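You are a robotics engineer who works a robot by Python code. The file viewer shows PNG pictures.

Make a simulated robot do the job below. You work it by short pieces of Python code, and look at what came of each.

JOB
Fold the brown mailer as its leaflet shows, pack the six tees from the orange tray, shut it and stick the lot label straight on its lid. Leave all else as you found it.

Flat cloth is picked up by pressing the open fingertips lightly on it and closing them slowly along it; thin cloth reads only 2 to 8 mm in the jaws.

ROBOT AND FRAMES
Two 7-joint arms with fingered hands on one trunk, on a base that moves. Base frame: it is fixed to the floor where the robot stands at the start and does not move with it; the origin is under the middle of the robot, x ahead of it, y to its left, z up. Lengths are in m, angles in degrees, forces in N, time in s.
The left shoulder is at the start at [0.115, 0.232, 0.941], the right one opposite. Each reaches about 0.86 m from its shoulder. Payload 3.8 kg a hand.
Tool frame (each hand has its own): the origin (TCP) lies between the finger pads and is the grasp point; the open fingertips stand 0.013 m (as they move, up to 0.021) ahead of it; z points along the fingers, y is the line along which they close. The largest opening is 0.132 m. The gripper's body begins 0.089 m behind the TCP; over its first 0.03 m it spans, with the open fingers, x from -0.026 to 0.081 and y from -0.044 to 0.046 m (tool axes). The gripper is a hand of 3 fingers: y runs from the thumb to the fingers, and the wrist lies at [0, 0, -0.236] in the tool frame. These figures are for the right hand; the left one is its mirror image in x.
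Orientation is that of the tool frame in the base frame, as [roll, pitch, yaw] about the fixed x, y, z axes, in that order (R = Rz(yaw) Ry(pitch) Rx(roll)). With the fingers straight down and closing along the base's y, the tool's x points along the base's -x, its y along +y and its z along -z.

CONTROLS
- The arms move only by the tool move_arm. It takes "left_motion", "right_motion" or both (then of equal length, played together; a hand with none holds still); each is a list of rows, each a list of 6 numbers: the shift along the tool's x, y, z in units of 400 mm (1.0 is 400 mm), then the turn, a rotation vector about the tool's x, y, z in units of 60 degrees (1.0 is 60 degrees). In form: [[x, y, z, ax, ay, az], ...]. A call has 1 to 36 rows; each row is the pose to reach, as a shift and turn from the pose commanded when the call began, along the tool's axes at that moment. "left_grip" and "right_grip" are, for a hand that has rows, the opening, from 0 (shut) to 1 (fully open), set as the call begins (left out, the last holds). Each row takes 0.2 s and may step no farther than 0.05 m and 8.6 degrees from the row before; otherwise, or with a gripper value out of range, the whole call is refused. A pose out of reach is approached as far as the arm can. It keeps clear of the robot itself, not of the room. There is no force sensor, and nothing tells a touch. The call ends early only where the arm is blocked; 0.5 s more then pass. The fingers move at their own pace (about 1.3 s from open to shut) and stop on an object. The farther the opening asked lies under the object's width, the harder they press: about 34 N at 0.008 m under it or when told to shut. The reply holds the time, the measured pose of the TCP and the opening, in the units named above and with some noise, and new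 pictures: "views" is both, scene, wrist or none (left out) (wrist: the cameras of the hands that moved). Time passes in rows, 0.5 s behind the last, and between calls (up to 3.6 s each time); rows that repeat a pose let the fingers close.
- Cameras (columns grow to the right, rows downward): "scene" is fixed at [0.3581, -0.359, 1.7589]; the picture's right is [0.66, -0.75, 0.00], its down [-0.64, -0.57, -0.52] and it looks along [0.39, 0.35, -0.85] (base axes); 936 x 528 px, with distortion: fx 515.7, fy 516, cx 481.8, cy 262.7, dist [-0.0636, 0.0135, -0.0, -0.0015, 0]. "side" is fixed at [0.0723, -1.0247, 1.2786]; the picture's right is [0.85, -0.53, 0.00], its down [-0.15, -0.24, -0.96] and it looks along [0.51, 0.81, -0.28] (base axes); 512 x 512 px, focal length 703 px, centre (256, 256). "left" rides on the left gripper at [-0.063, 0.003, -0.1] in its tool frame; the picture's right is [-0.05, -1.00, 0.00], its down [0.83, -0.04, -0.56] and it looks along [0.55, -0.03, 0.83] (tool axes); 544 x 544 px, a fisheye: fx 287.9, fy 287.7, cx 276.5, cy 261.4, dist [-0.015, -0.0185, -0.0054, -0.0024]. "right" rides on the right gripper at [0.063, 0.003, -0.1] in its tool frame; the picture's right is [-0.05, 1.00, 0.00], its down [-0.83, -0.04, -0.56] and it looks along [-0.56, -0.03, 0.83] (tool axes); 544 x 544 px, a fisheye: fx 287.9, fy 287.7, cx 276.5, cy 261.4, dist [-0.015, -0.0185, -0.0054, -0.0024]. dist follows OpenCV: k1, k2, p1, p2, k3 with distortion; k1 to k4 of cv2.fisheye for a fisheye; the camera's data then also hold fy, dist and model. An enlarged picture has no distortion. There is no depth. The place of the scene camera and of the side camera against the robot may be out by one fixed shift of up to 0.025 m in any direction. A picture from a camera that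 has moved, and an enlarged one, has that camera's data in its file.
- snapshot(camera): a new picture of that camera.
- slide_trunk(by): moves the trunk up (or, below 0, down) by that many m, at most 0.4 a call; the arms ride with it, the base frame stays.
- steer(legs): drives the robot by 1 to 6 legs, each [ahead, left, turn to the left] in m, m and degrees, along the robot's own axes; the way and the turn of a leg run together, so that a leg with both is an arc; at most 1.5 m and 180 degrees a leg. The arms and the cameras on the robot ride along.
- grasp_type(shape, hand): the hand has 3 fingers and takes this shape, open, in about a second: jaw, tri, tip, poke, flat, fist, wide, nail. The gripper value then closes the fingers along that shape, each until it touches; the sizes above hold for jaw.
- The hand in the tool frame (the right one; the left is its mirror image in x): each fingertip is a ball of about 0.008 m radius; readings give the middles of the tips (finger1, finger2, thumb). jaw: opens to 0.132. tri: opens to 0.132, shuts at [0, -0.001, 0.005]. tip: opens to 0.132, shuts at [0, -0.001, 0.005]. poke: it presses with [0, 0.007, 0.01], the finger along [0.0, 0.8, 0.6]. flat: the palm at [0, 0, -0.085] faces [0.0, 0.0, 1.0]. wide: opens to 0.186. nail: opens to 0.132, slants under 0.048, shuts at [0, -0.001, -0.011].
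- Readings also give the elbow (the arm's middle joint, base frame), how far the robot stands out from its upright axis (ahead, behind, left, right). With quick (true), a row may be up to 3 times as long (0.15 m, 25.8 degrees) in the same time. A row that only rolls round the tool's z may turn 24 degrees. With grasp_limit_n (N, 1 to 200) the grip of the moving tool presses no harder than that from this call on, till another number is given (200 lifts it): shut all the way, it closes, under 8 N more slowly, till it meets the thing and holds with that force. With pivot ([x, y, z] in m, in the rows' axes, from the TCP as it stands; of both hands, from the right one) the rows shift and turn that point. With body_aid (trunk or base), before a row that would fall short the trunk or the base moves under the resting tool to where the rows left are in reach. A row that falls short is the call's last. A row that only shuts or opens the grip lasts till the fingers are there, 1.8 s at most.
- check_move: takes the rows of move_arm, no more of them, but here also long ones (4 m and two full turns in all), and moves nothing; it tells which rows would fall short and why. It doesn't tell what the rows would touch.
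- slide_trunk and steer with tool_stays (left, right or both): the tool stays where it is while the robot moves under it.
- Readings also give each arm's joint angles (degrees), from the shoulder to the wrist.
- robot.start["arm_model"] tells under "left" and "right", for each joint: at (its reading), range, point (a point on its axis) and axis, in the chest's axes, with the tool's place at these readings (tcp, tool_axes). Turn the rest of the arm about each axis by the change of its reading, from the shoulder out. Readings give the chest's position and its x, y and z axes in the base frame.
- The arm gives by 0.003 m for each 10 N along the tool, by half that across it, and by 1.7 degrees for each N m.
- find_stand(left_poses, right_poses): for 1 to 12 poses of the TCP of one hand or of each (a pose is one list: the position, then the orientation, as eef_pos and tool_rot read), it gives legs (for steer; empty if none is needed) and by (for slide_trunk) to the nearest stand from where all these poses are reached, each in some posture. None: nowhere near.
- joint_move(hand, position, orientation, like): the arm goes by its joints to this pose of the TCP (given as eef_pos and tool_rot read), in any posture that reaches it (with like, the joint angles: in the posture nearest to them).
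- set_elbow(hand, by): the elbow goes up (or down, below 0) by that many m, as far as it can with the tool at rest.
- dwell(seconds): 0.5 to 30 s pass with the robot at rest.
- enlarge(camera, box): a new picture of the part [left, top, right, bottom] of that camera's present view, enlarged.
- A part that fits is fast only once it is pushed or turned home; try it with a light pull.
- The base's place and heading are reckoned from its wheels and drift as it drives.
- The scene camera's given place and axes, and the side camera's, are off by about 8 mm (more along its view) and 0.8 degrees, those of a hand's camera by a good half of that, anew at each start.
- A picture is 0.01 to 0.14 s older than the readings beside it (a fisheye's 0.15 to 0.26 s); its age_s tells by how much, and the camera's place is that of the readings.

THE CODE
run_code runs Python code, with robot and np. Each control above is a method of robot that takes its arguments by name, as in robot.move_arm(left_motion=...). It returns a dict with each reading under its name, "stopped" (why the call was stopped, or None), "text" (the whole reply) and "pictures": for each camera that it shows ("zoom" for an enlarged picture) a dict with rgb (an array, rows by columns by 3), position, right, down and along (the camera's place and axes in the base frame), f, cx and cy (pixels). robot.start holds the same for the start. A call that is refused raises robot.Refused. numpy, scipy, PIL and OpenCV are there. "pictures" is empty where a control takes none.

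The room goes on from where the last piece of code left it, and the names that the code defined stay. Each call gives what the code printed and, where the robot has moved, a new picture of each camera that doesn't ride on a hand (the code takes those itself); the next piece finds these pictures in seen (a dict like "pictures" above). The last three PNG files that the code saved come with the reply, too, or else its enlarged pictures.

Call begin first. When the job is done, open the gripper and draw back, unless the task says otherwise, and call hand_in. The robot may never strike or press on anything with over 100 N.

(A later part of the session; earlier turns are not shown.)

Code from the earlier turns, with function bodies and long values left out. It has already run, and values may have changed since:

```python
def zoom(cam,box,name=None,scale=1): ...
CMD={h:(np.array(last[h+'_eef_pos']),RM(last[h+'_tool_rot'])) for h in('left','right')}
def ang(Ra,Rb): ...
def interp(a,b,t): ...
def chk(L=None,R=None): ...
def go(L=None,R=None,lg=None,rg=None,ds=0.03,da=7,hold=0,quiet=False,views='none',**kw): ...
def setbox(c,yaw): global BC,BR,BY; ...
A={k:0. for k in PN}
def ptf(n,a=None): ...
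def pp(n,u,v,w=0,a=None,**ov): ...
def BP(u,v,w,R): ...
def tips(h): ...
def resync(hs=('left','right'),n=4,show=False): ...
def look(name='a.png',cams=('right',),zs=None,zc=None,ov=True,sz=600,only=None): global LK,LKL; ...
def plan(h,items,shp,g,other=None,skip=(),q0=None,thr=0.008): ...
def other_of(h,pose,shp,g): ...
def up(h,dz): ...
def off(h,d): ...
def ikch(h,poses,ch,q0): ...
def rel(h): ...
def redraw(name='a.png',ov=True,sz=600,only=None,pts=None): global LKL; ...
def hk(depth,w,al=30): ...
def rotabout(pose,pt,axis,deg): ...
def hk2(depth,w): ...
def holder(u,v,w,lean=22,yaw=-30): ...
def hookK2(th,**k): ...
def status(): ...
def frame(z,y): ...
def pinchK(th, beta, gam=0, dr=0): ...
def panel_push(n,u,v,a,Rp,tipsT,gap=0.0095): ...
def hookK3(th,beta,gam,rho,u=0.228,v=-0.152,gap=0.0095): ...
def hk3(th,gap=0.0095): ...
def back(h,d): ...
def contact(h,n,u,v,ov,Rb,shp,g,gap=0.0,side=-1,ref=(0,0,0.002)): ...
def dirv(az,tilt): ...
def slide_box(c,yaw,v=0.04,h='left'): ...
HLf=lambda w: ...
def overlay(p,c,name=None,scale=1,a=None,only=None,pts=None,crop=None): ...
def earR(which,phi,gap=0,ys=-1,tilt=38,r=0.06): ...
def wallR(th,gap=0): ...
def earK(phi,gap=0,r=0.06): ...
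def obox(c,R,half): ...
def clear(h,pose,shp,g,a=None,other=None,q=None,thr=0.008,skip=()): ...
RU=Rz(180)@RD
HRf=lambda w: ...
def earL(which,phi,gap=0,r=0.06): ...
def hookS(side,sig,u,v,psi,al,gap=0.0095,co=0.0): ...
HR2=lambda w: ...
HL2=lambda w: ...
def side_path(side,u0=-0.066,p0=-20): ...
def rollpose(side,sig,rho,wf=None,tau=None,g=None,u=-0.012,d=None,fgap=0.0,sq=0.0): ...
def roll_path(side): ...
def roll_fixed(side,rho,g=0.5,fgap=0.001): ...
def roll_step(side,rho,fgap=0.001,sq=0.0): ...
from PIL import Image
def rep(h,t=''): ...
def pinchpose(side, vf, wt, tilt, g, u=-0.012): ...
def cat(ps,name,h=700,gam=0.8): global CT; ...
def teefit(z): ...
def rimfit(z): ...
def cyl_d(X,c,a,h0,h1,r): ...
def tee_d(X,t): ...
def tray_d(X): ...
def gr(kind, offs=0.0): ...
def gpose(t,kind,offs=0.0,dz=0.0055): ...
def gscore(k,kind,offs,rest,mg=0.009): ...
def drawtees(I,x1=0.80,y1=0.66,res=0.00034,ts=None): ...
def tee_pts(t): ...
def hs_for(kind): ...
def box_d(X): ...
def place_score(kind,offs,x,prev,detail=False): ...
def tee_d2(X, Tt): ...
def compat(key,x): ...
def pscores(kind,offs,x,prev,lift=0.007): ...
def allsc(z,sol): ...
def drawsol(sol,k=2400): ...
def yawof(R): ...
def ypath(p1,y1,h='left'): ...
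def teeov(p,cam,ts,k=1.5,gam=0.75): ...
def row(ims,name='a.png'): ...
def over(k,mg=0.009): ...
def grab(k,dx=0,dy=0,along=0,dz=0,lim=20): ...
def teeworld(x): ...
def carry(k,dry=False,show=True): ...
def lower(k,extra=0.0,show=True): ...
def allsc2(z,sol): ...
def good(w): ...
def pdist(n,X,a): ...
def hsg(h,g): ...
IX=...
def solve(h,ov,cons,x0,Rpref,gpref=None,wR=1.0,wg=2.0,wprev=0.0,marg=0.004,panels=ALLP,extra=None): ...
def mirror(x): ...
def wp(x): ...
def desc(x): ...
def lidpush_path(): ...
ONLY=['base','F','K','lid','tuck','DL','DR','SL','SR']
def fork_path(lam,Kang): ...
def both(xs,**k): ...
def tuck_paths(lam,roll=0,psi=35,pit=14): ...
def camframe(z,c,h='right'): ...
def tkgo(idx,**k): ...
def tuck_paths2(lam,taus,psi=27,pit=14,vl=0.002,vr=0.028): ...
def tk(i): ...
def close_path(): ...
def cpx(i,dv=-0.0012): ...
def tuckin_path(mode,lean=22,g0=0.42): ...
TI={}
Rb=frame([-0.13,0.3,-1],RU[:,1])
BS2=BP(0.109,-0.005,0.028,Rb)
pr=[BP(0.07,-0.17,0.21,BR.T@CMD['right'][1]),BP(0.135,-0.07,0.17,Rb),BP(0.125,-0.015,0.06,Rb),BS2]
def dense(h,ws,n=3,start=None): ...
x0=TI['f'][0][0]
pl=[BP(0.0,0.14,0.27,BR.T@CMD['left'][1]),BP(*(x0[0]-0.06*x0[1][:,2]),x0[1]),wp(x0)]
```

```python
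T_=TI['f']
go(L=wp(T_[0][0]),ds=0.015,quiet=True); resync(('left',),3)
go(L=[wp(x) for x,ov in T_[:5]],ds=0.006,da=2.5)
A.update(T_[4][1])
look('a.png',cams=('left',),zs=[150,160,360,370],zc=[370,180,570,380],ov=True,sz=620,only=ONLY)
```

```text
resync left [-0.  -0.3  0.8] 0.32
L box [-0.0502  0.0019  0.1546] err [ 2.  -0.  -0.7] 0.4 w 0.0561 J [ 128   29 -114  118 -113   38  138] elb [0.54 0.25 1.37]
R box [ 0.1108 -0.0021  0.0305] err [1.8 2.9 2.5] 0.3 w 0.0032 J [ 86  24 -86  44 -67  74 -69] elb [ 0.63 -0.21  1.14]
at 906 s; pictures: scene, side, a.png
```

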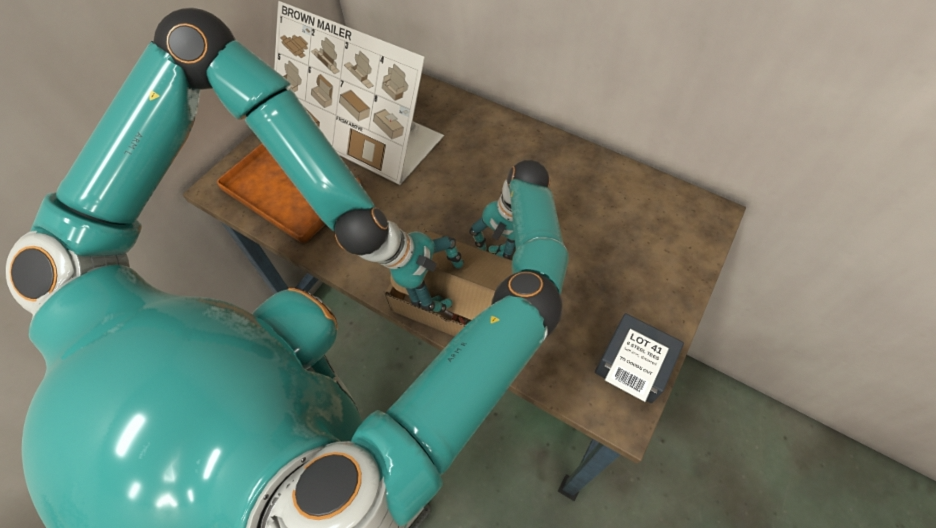

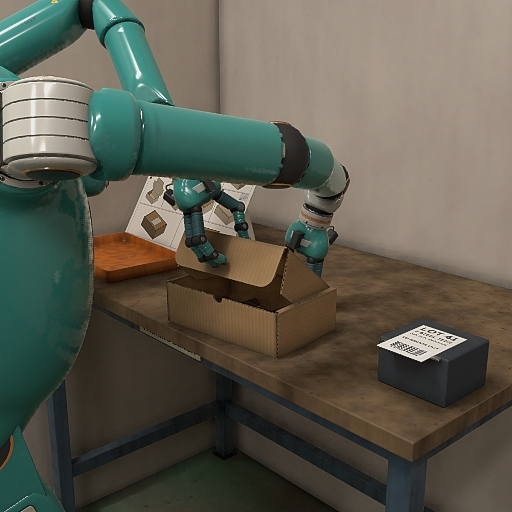

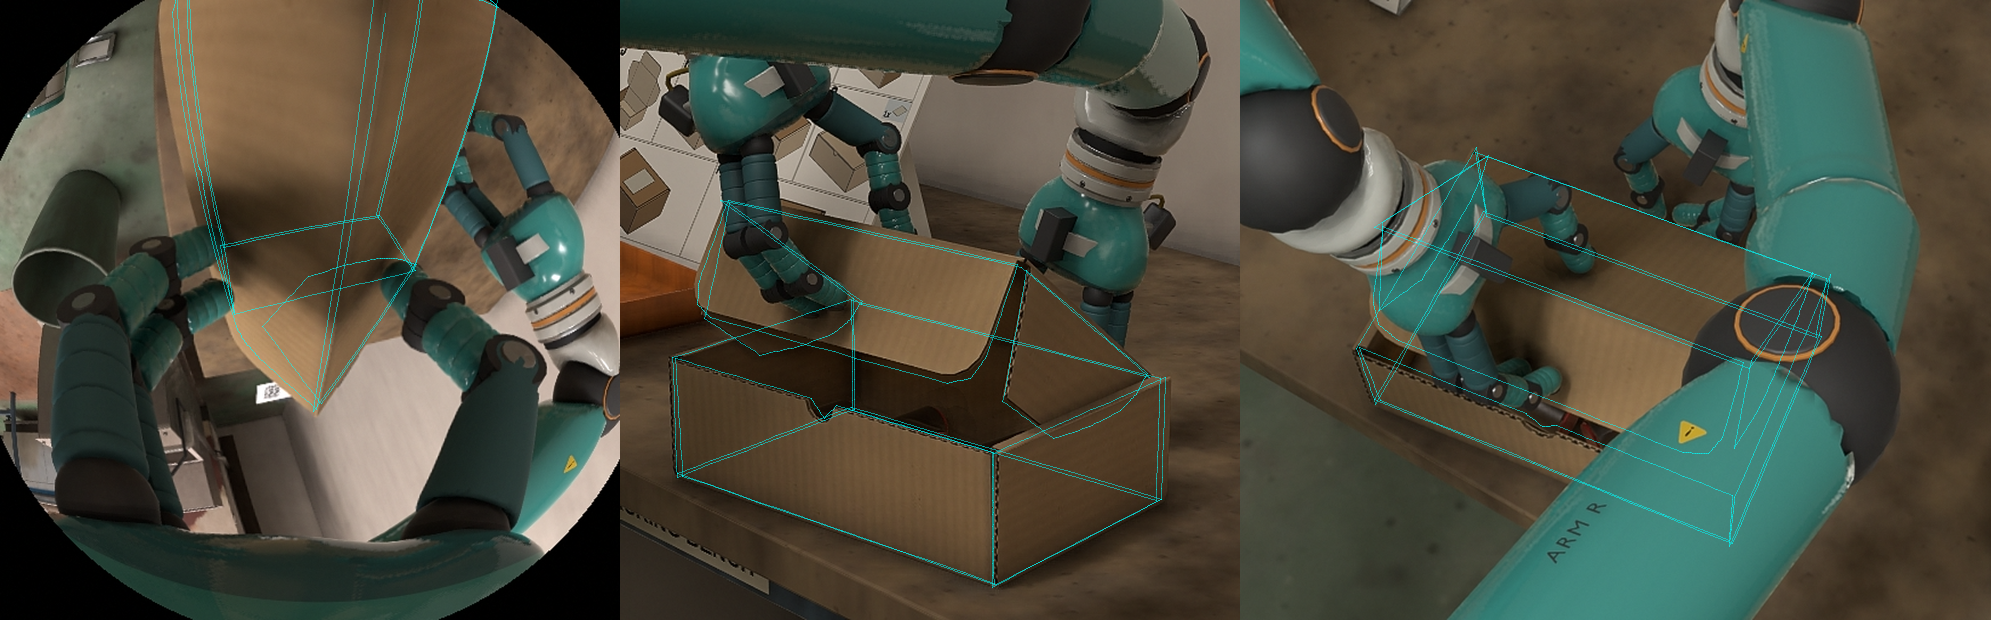

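```python
print(robot.start['arm_model']['left'] if False else '')
chk(L=[wp(x) for x,ov in T_[5:]])
go(L=[wp(x) for x,ov in T_[5:7]],ds=0.005,da=2)
A.update(T_[6][1])
look('a.png',cams=('left',),zs=[150,190,350,370],zc=[370,220,530,370],ov=True,sz=620,only=ONLY)
```

```text
every row is in reach
left fingertips at the last pose, as now bent (base frame): [[0.628, -0.028, 0.89], [0.63, -0.052, 0.892], [0.689, -0.035, 0.932]]
L box [-0.051   0.0007  0.1364] err [ 0.1 -1.2  1.1] 0.2 w 0.056 J [ 125   26 -114  120 -127   47  148] elb [0.56 0.24 1.34]
R box [ 0.1107 -0.0021  0.0304] err [1.7 2.9 2.4] 0.3 w 0.0032 J [ 86  24 -86  44 -67  74 -69] elb [ 0.63 -0.21  1.14]
at 908 s; pictures: scene, side, a.png
```

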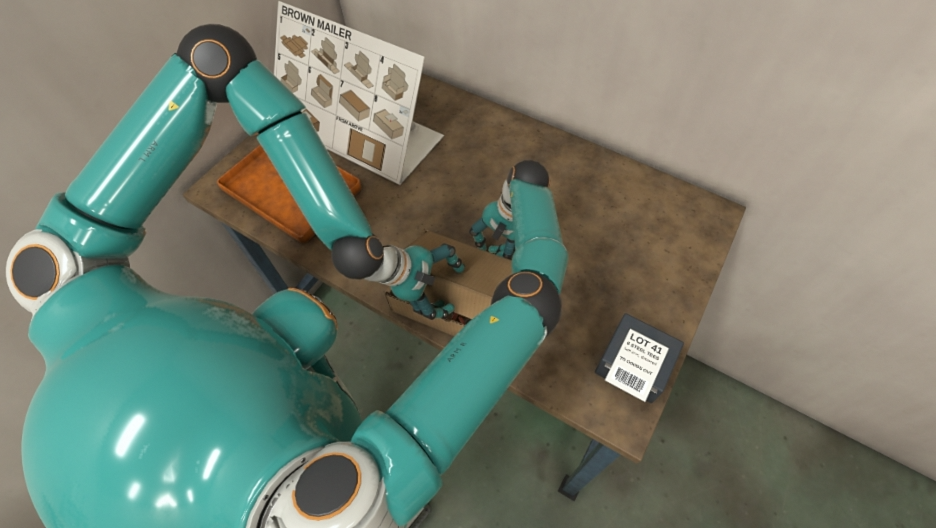

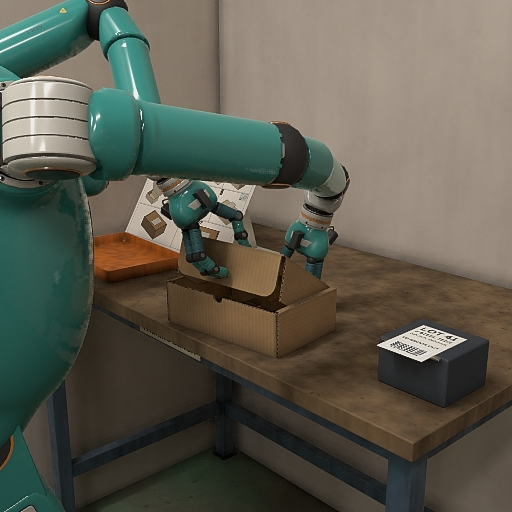

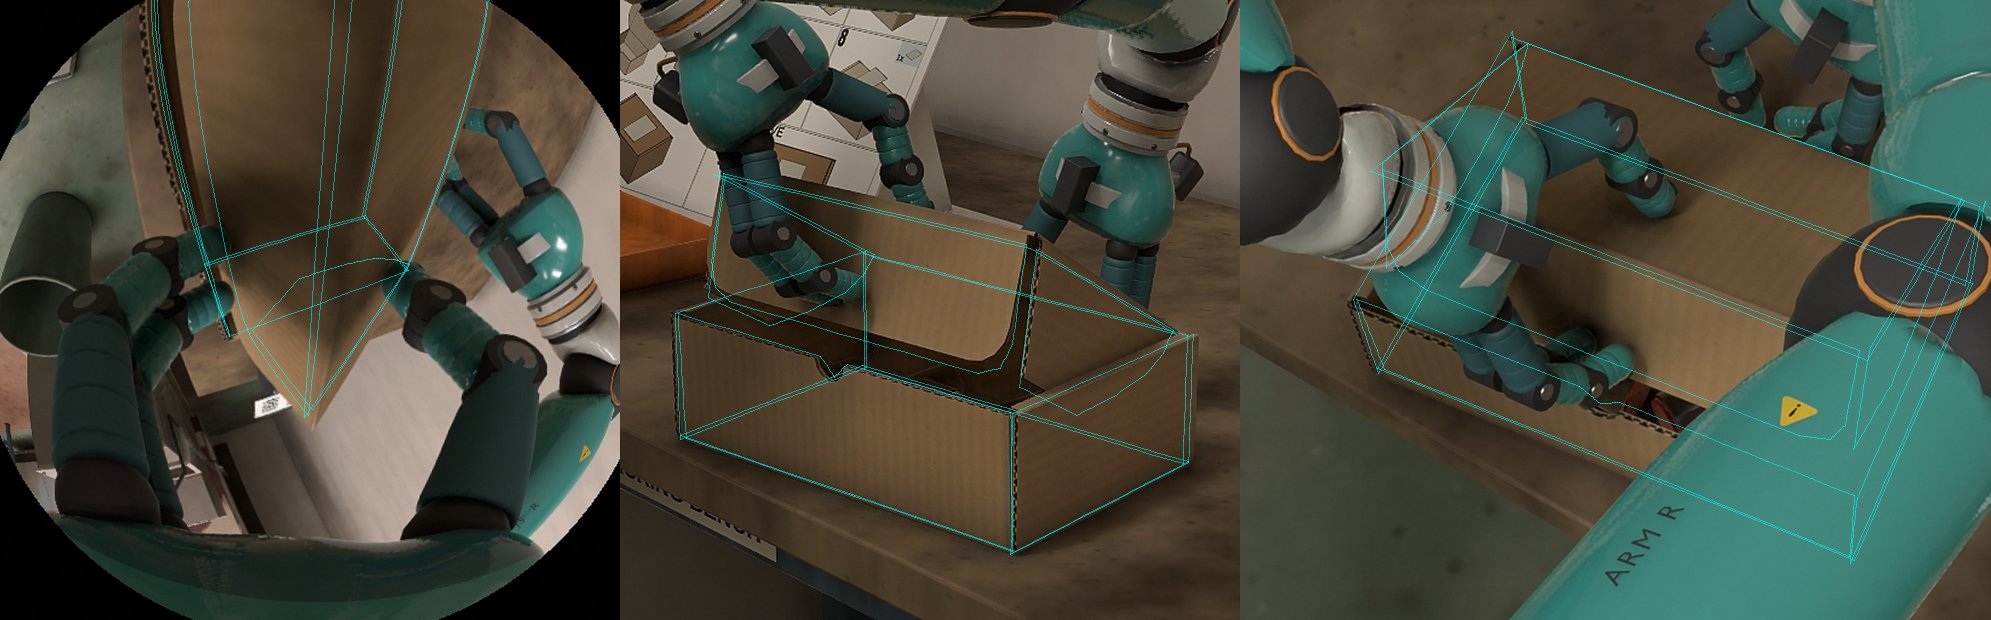

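```python
go(L=[wp(x) for x,ov in T_[7:9]],ds=0.004,da=1.5)
A.update({'lid':64.5,'tuck':108})
look('a.png',cams=('left',),zs=[150,210,350,370],zc=[370,220,530,370],ov=True,sz=620,only=ONLY)
redraw('b.png',ov=False,sz=620)
```

```text
L box [-0.058   0.0015  0.1185] err [ 0.6 -0.4  1.8] 0.4 w 0.0561 J [ 118   21 -112  123 -137   62  153] elb [0.57 0.23 1.3 ]
R box [ 0.1111 -0.0024  0.031 ] err [2.1 2.6 3. ] 0.5 w 0.0032 J [ 86  24 -86  44 -67  74 -69] elb [ 0.63 -0.21  1.14]
at 910 s; pictures: scene, side, a.png, b.png
```

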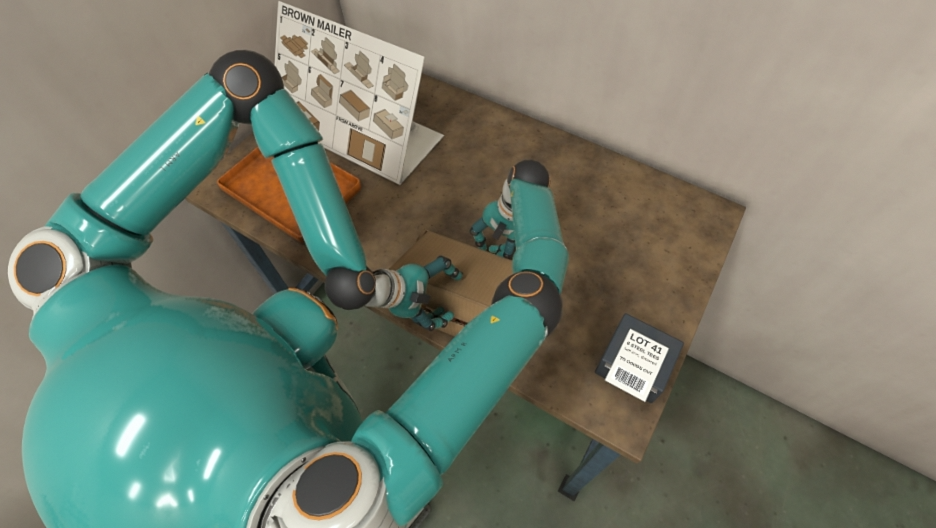

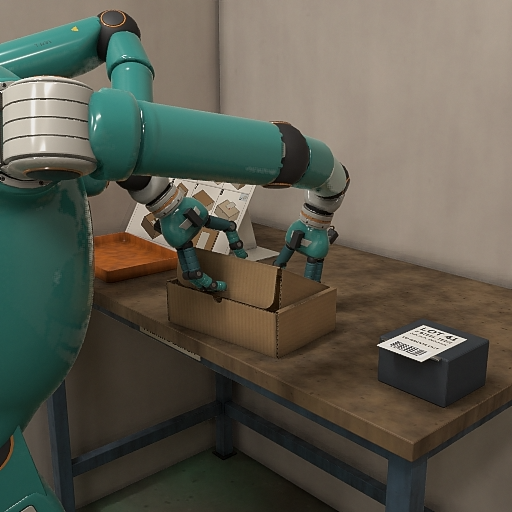

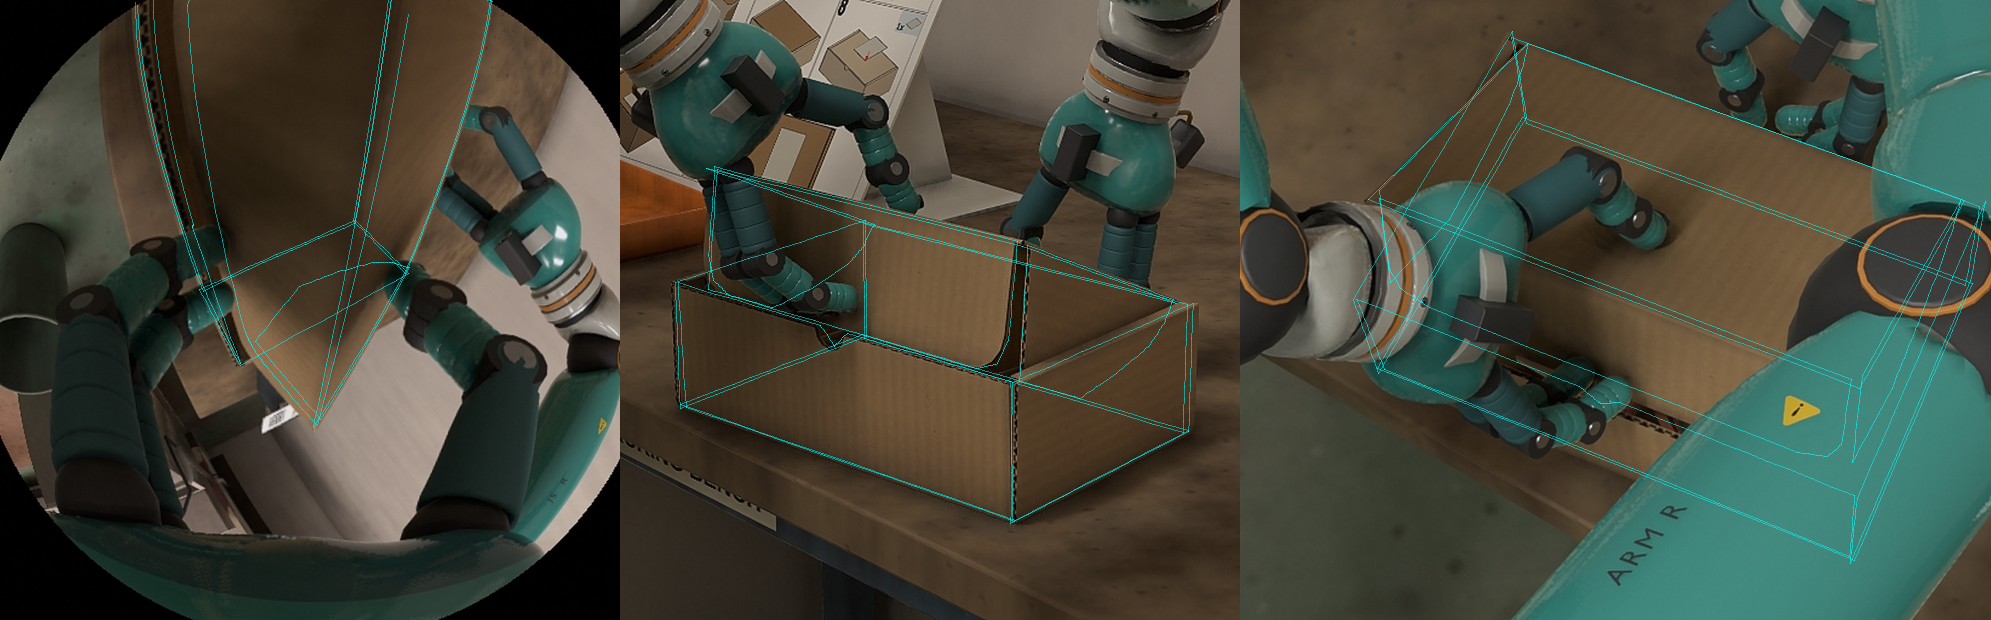

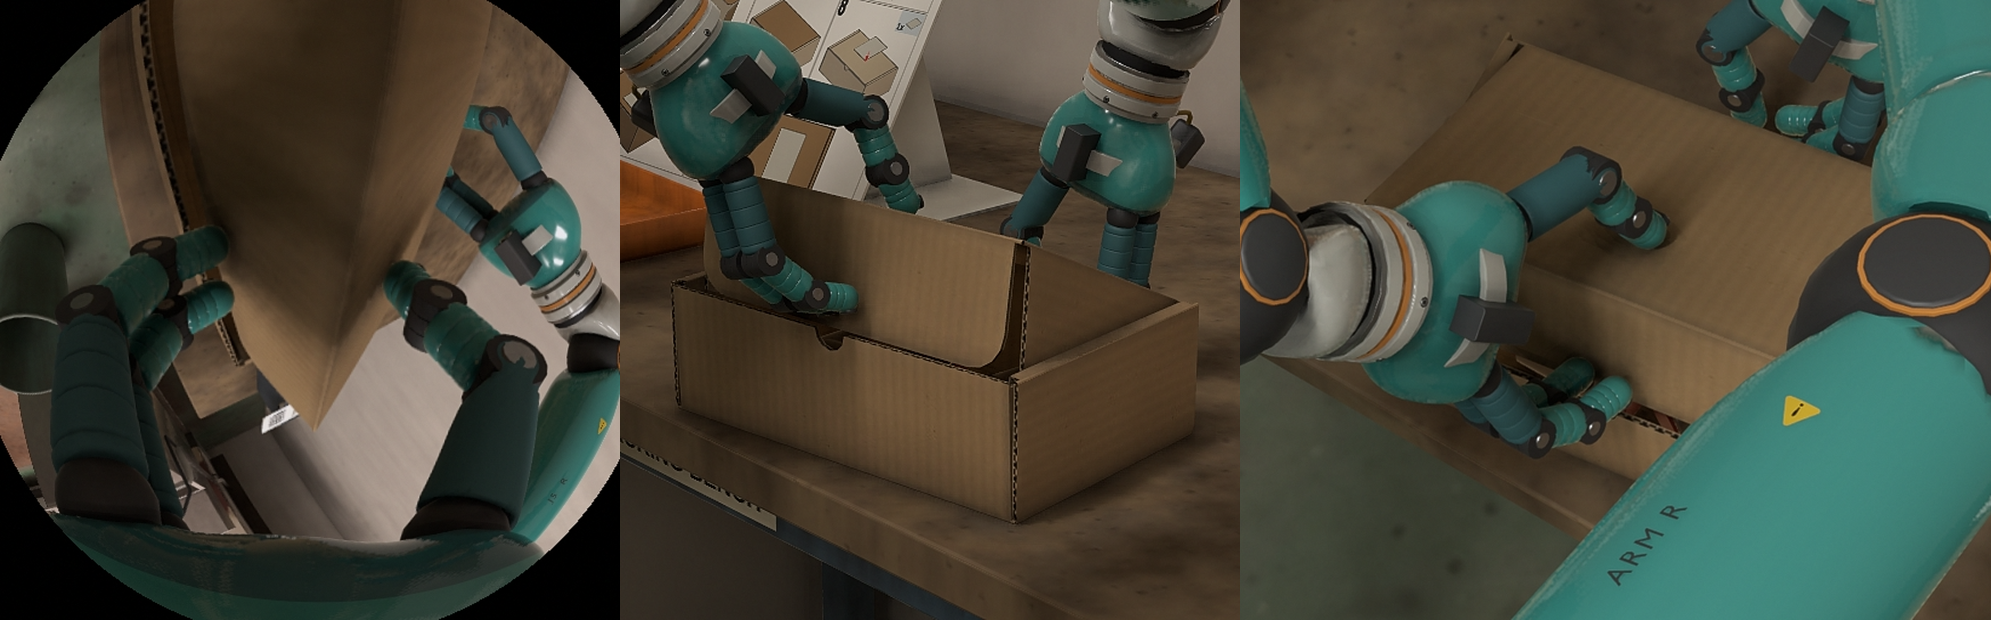

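```python
print(tips('left'))
S=hsg('left',0.42); 
def tipb(x,key): 
    S=hsg('left',x[2]); return (S[IX[key],:3]@x[1].T+x[0]).mean(0),S[IX[key],3]
def tolid(p,lam,n='lid'):
    a=dict(A); a['lid']=lam; T=ptf(n,a); return (p-T[:3,3])@T[:3,:3]
for i in (8,9):
    x,ov=T_[i]; t,r=tipb(x,'thtip'); print(ov,t,r,tolid(t,ov['lid']),tipb(x,'ftip'))
x8=T_[8][0]; th8=tipb(x8,'thtip')[0]; l8=tolid(th8,67); thl=S[IX['thtip'],:3].mean(0)
TJ=[]
for lam,t_,pitch,lean in ((71,105,31,-0.25),(75,101,22,-0.15),(80,97,8,-0.1),(85,93,0,-0.05),(90,90,-4,-0.05)):
    p=pp('lid',l8[0],l8[1],l8[2],lid=lam); pr_=np.radians(pitch)
    R=frame([np.sin(pr_),lean,-np.cos(pr_)],[-np.cos(pr_),0.1 if lam<76 else 0.05,-np.sin(pr_)])
    x=(p-R@thl,R,0.42); TJ.append((x,{'lid':lam,'tuck':t_})); Sx=hsg('left',0.42)
    print(lam,desc(x),np.round(Sx[IX['ftip'],:3]@R.T+x[0],3).tolist())
plan('left',[(wp(x),ov) for x,ov in TJ],'jaw',0.42,other=other_of('right',BS2,'jaw',0.02),thr=0.012)
chk(L=[wp(x) for x,ov in TJ]);
```

```text
[[ 0.629  -0.0281  0.8939]
 [ 0.6312 -0.0516  0.9025]
 [ 0.6877 -0.0208  0.9406]]
{'lid': 67, 'tuck': 108} [-0.0275  0.0005  0.1339] [0.008] [ 0.2819  0.0005 -0.011 ] (array([-0.0826, -0.    ,  0.0944]), array([0.008, 0.008]))
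{'lid': 70, 'tuck': 106} [-0.0298 -0.0122  0.128 ] [0.008] [ 0.2814 -0.0122 -0.011 ] (array([-0.0847,  0.0003,  0.0902]), array([0.008, 0.008]))
71 p[-0.063  0.005  0.111] z[ 0.5  -0.24 -0.83] y[-0.84  0.09 -0.53] g0.42 [[-0.09, -0.005, 0.091], [-0.085, 0.018, 0.087]]
75 p[-0.068  0.005  0.108] z[ 0.37 -0.15 -0.92] y[-0.92  0.1  -0.39] g0.42 [[-0.098, -0.005, 0.092], [-0.094, 0.019, 0.09]]
80 p[-0.073  0.003  0.107] z[ 0.14 -0.1  -0.99] y[-0.99  0.05 -0.14] g0.42 [[-0.105, -0.008, 0.098], [-0.103, 0.016, 0.096]]
85 p[-0.075  0.002  0.101] z[ 0.   -0.05 -1.  ] y[-1.    0.05 -0.  ] g0.42 [[-0.108, -0.008, 0.097], [-0.107, 0.016, 0.096]]
90 p[-0.076  0.002  0.093] z[-0.07 -0.05 -1.  ] y[-1.    0.05  0.07] g0.42 [[-0.109, -0.008, 0.091], [-0.108, 0.016, 0.09]]
{'lid': 71, 'tuck': 105} [ 101   23  -94  118 -129   79  127]  m24 ['F/f-tip 2', 'lid/thtip -0', 'tuck/f-tip 2']
{'lid': 75, 'tuck': 101} [ 104   22  -93  112 -114   74  121]  m31 ['F/f-tip 7', 'lid/thtip -0', 'tuck/f-tip 9']
{'lid': 80, 'tuck': 97} [104  24 -92 103 -96  68 110]  m40 ['lid/thtip -0']
{'lid': 85, 'tuck': 93} [104  23 -92  96 -85  69 101]  m44 ['lid/thtip -0', 'OTHER wrist/fore 55']
{'lid': 90, 'tuck': 90} [101  23 -91  93 -82  69  97]  m44 ['lid/thtip -0', 'OTHER wrist/fore 49']
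every row is in reach
left fingertips at the last pose, as now bent (base frame): [[0.601, -0.033, 0.894], [0.608, -0.056, 0.895], [0.676, -0.026, 0.891]]
at 910 s; pictures: scene, side
```

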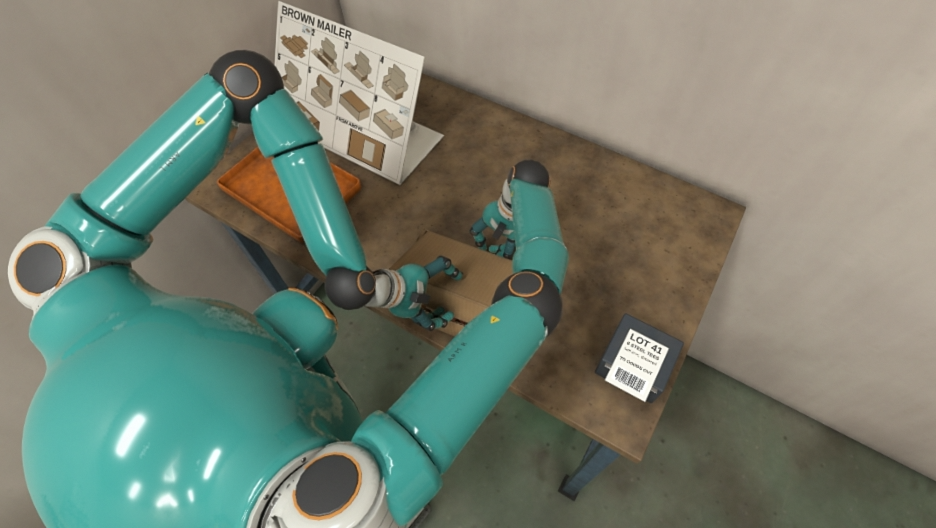

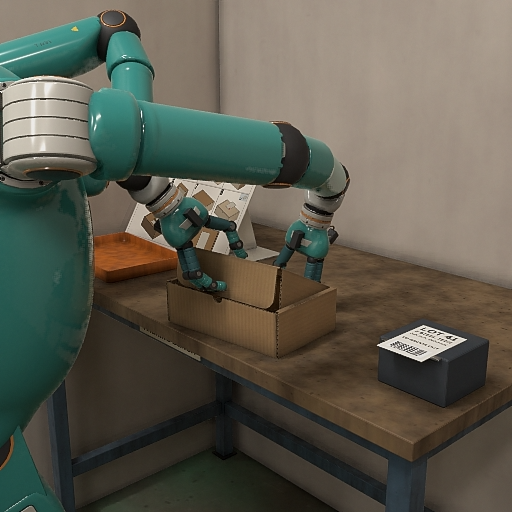

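```python
go(L=[wp(x) for x,ov in TJ[:2]],ds=0.003,da=2)
A.update({'lid':73.5,'tuck':101})
look('a.png',cams=('left',),zs=[150,210,350,370],zc=[370,220,530,370],ov=True,sz=620,only=ONLY)
```

```text
L box [-0.0664  0.0039  0.1097] err [ 1.8 -0.7  1.5] 0.4 w 0.0552 J [ 122   19 -109  111 -106   56  129] elb [0.57 0.21 1.32]
R box [ 0.111  -0.0021  0.0302] err [2.  2.9 2.2] 0.3 w 0.0032 J [ 86  24 -86  44 -67  74 -69] elb [ 0.63 -0.21  1.14]
at 912 s; pictures: scene, side, a.png
```

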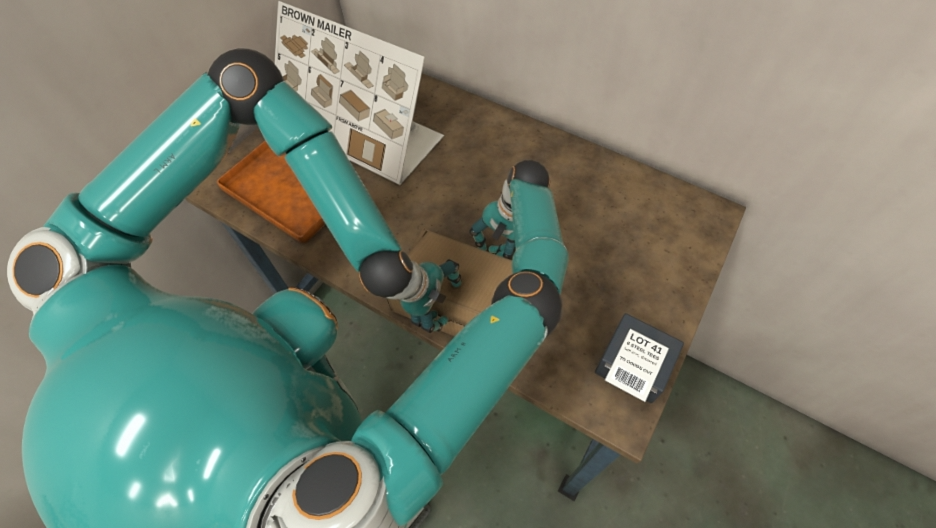

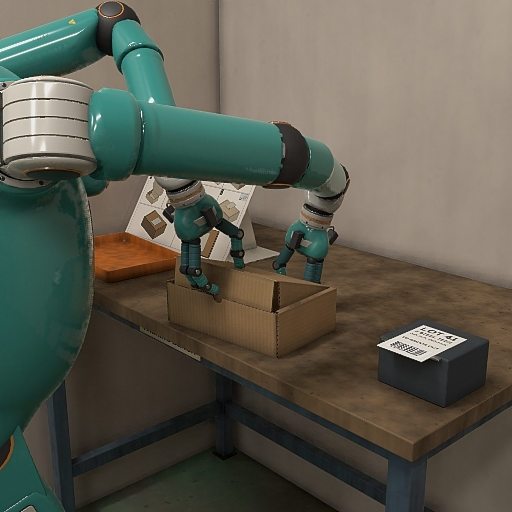

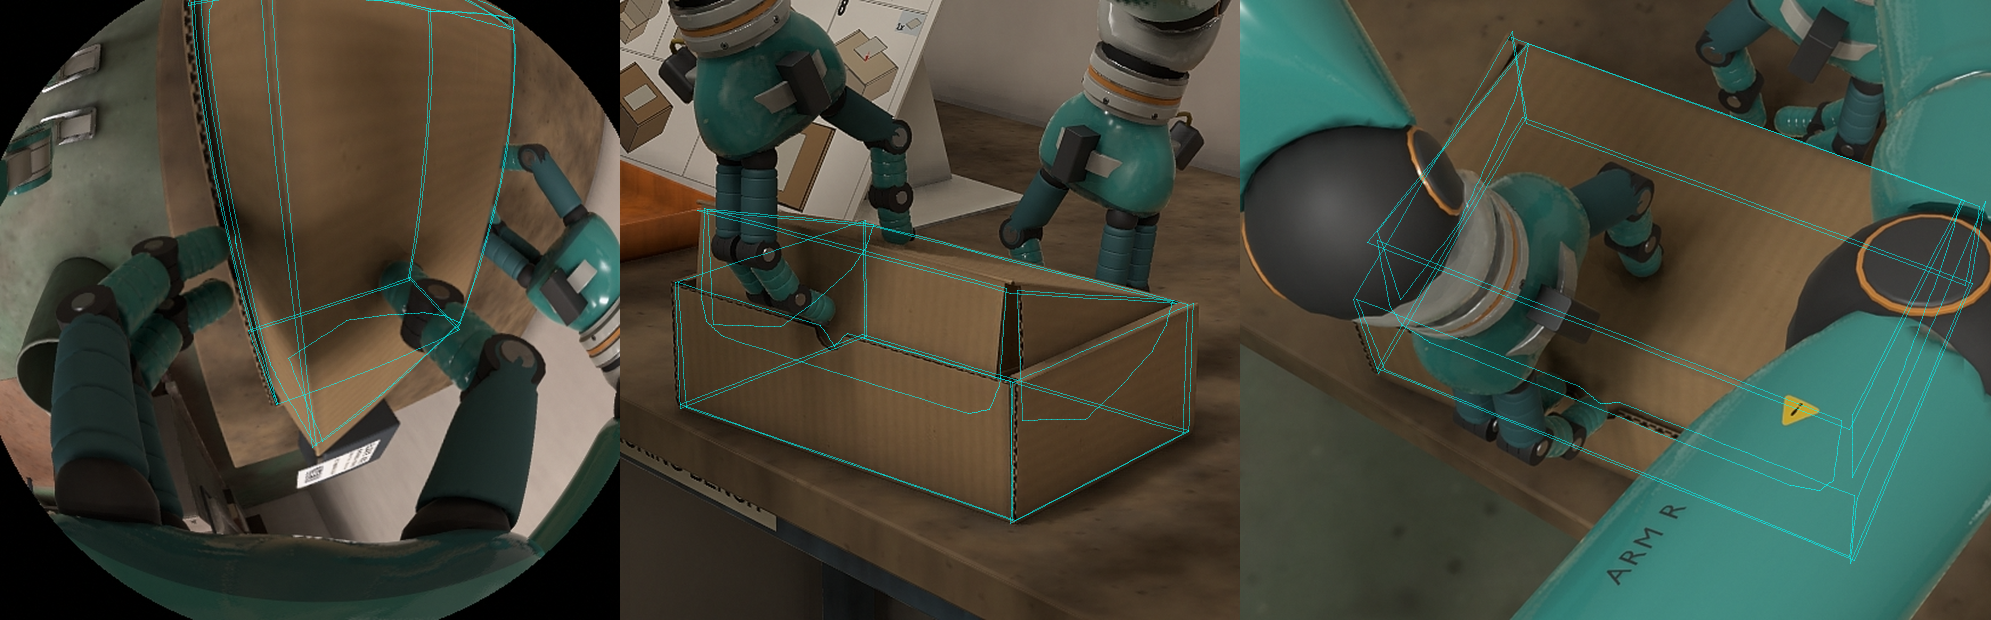

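```python
go(L=[wp(x) for x,ov in TJ[2:4]],ds=0.003,da=2.5)
A.update({'lid':84,'tuck':94})
look('a.png',cams=('left',),zs=[150,210,350,370],zc=[370,220,530,370],ov=True,sz=620,only=ONLY)
```

```text
L box [-0.0738  0.0001  0.103 ] err [ 1.1 -2.3  1.5] 0.4 w 0.0554 J [ 112   22 -102   95  -76   59   98] elb [0.58 0.23 1.28]
R box [ 0.1109 -0.0022  0.0305] err [1.9 2.8 2.5] 0.4 w 0.0032 J [ 86  24 -86  43 -67  74 -70] elb [ 0.63 -0.21  1.14]
at 914 s; pictures: scene, side, a.png
```

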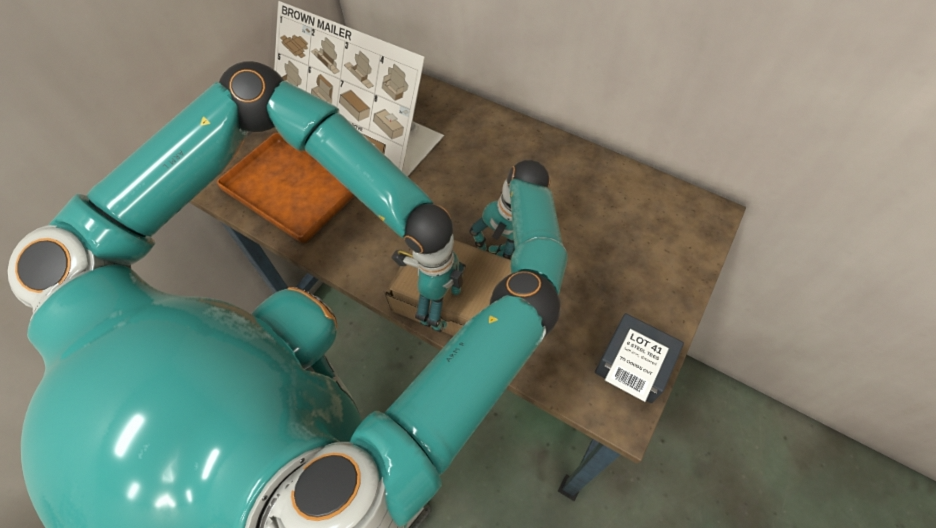

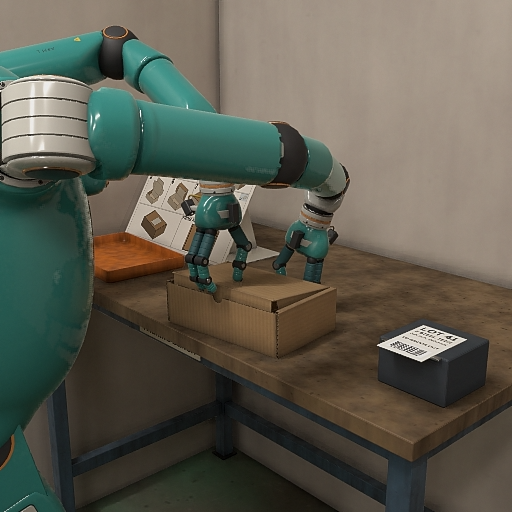

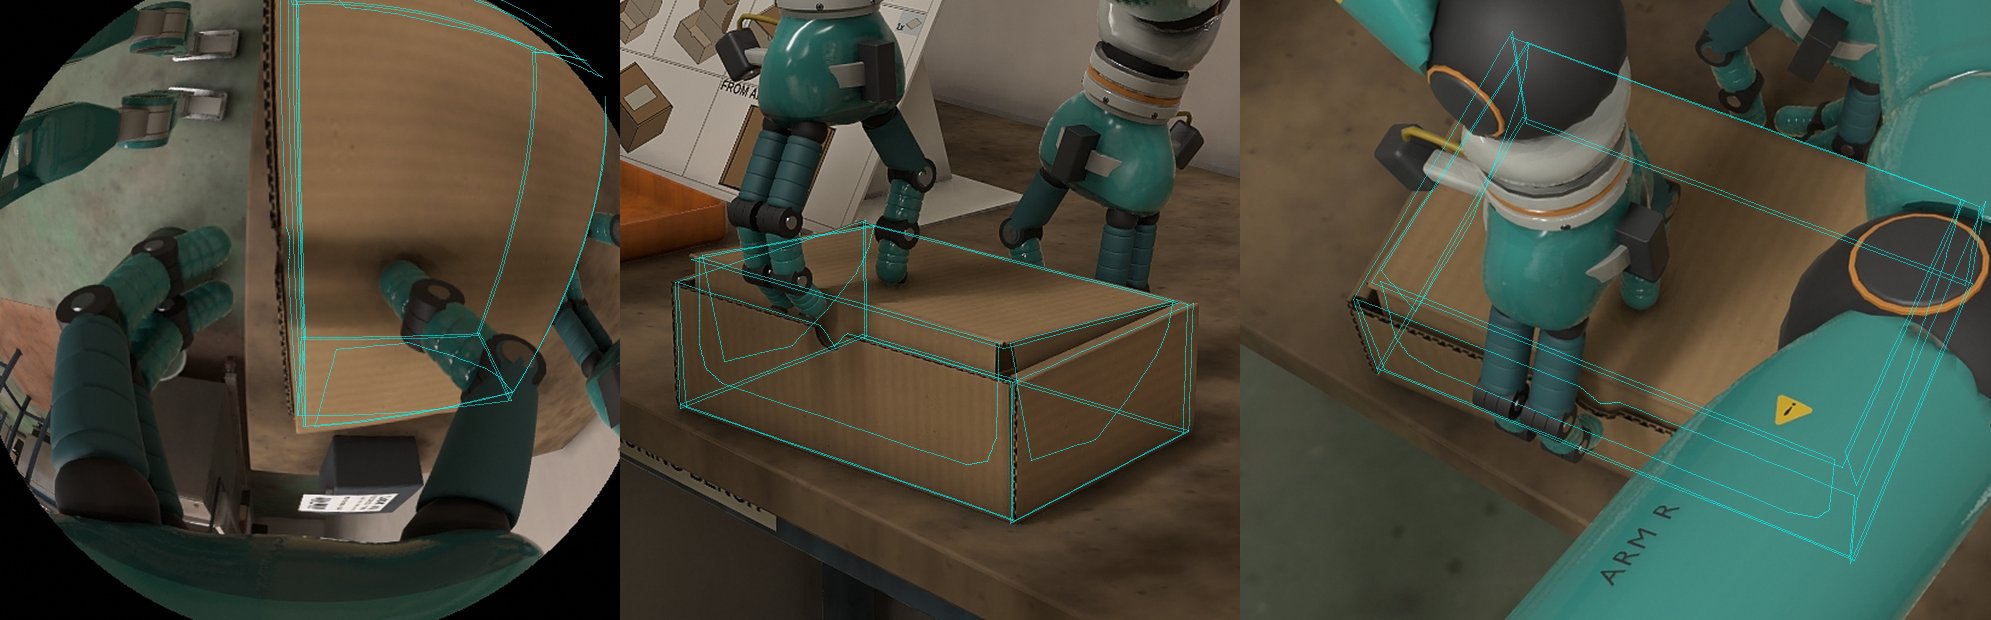

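```python
go(L=wp(TJ[4][0]),ds=0.002,da=1.5)
go(L=off('left',[0,0,-0.003]),ds=0.0015,hold=2)
A.update({'lid':90,'tuck':90})
look('a.png',cams=('left',),zs=[150,230,350,370],zc=[370,220,530,370],ov=True,sz=620,only=ONLY)
redraw('b.png',ov=False,sz=620)
```

```text
L box [-0.0732  0.0008  0.0963] err [ 2.7 -1.7  2.9] 0.4 w 0.0554 J [ 109   21 -100   92  -73   60   94] elb [0.58 0.24 1.26]
R box [ 0.1109 -0.0022  0.0304] err [1.9 2.8 2.4] 0.4 w 0.0032 J [ 86  24 -86  43 -67  74 -70] elb [ 0.63 -0.21  1.14]
L box [-0.0742  0.0006  0.0917] err [ 1.7 -1.9  1.3] 0.2 w 0.0551 J [ 109   21 -101   92  -73   60   94] elb [0.58 0.24 1.26]
R box [ 0.1109 -0.0022  0.0304] err [1.9 2.8 2.4] 0.3 w 0.0032 J [ 86  24 -86  43 -67  74 -70] elb [ 0.63 -0.21  1.14]
at 917 s; pictures: scene, side, a.png, b.png
```

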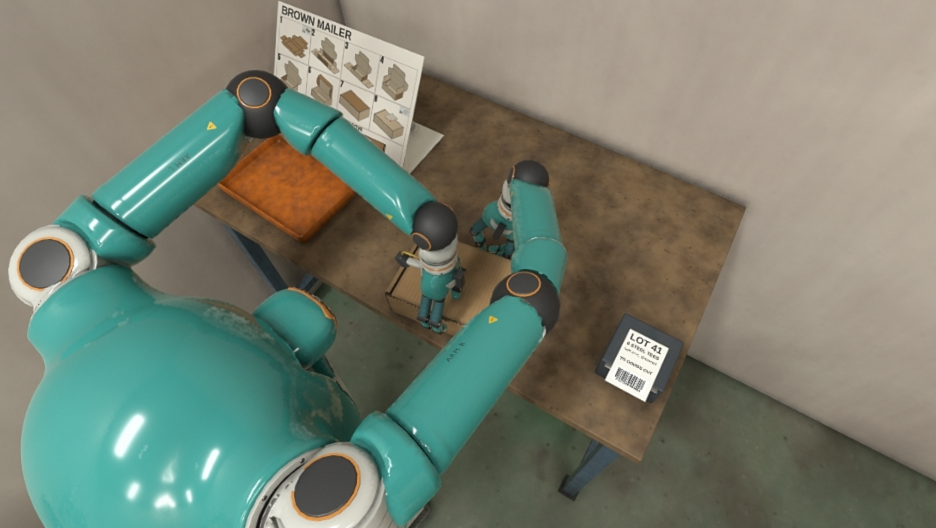

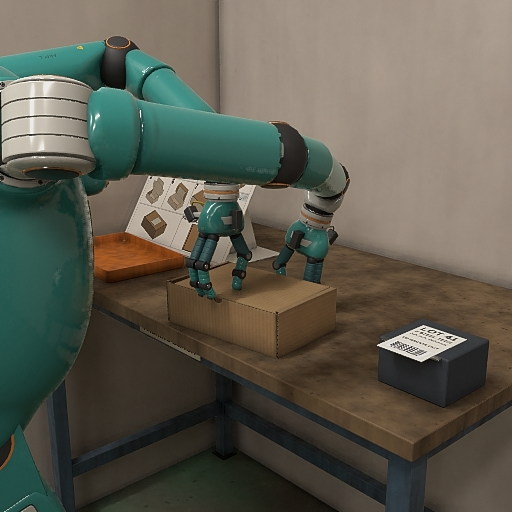

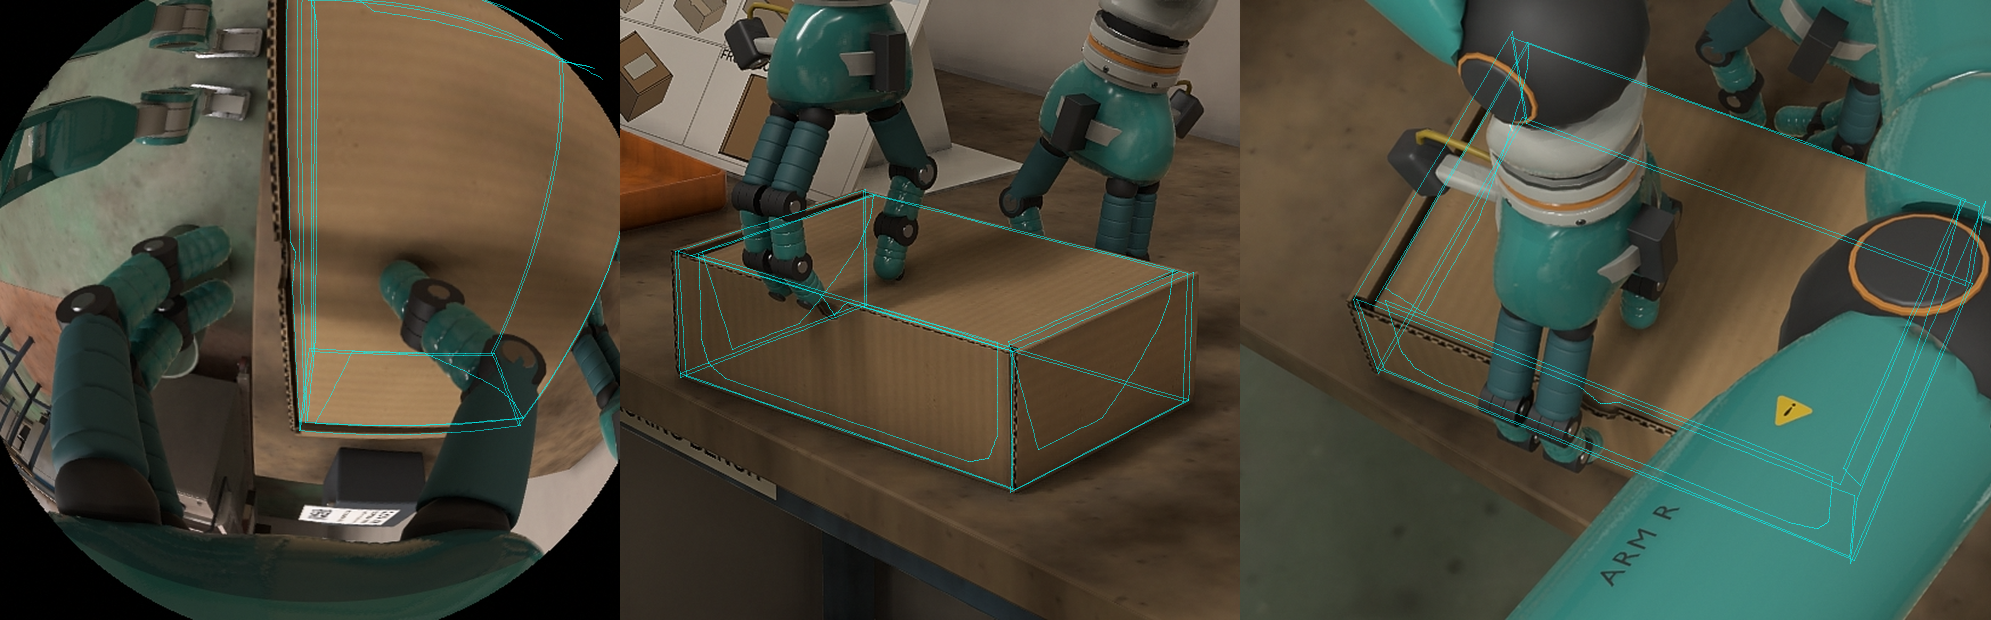

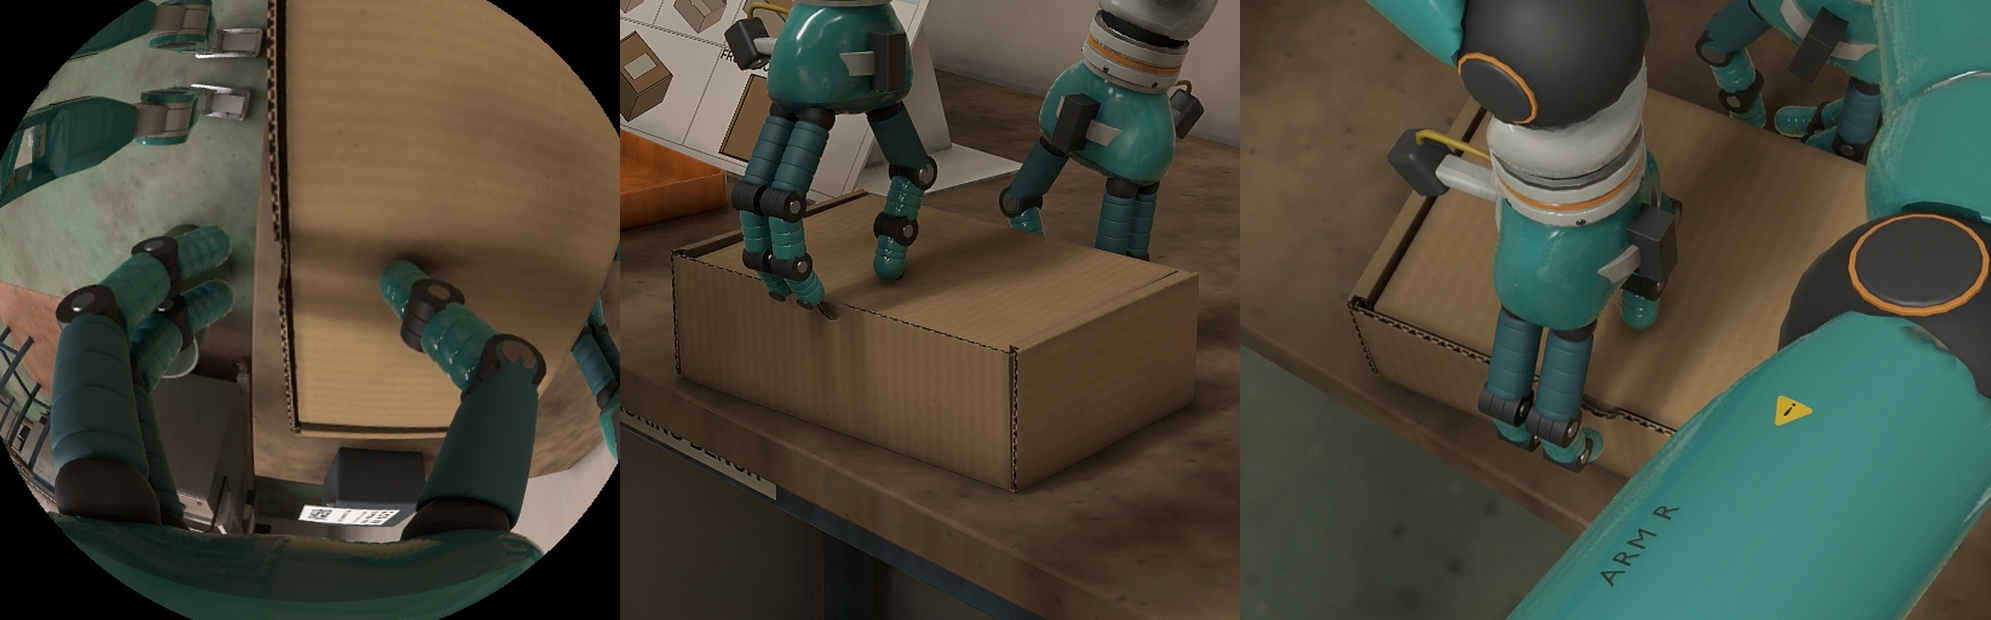

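```python
go(L=off('left',[0,0,-0.002]),ds=0.001,hold=4)
p1=zoom('side',[230,270,330,350])
go(L=off('left',[0,0,0.012]),ds=0.002,quiet=True)
go(L=off('left',[0,0,0.03]),ds=0.01,hold=3)
p2=zoom('side',[230,270,330,350])
look('a.png',cams=('left',),zs=[150,230,350,370],zc=[370,220,530,370],ov=False,sz=620,only=ONLY)
Image.fromarray(np.hstack([p1['rgb'],p2['rgb']])).save('b.png')
```

```text
L box [-0.0739  0.0009  0.0914] err [ 2.  -1.6  3. ] 0.3 w 0.0557 J [ 109   21 -101   92  -73   59   95] elb [0.58 0.24 1.26]
R box [ 0.1107 -0.0021  0.0305] err [1.7 2.9 2.5] 0.3 w 0.0032 J [ 86  24 -86  43 -67  74 -70] elb [ 0.63 -0.21  1.14]
L box [-0.0767  0.0015  0.1292] err [-0.9 -1.  -1.2] 0.2 w 0.0547 J [112  24 -98  93 -70  63  94] elb [0.58 0.25 1.28]
R box [ 0.1109 -0.0022  0.0304] err [1.9 2.8 2.4] 0.3 w 0.0032 J [ 86  24 -86  43 -67  74 -70] elb [ 0.63 -0.21  1.14]
at 921 s; pictures: scene, side, a.png, b.png
```

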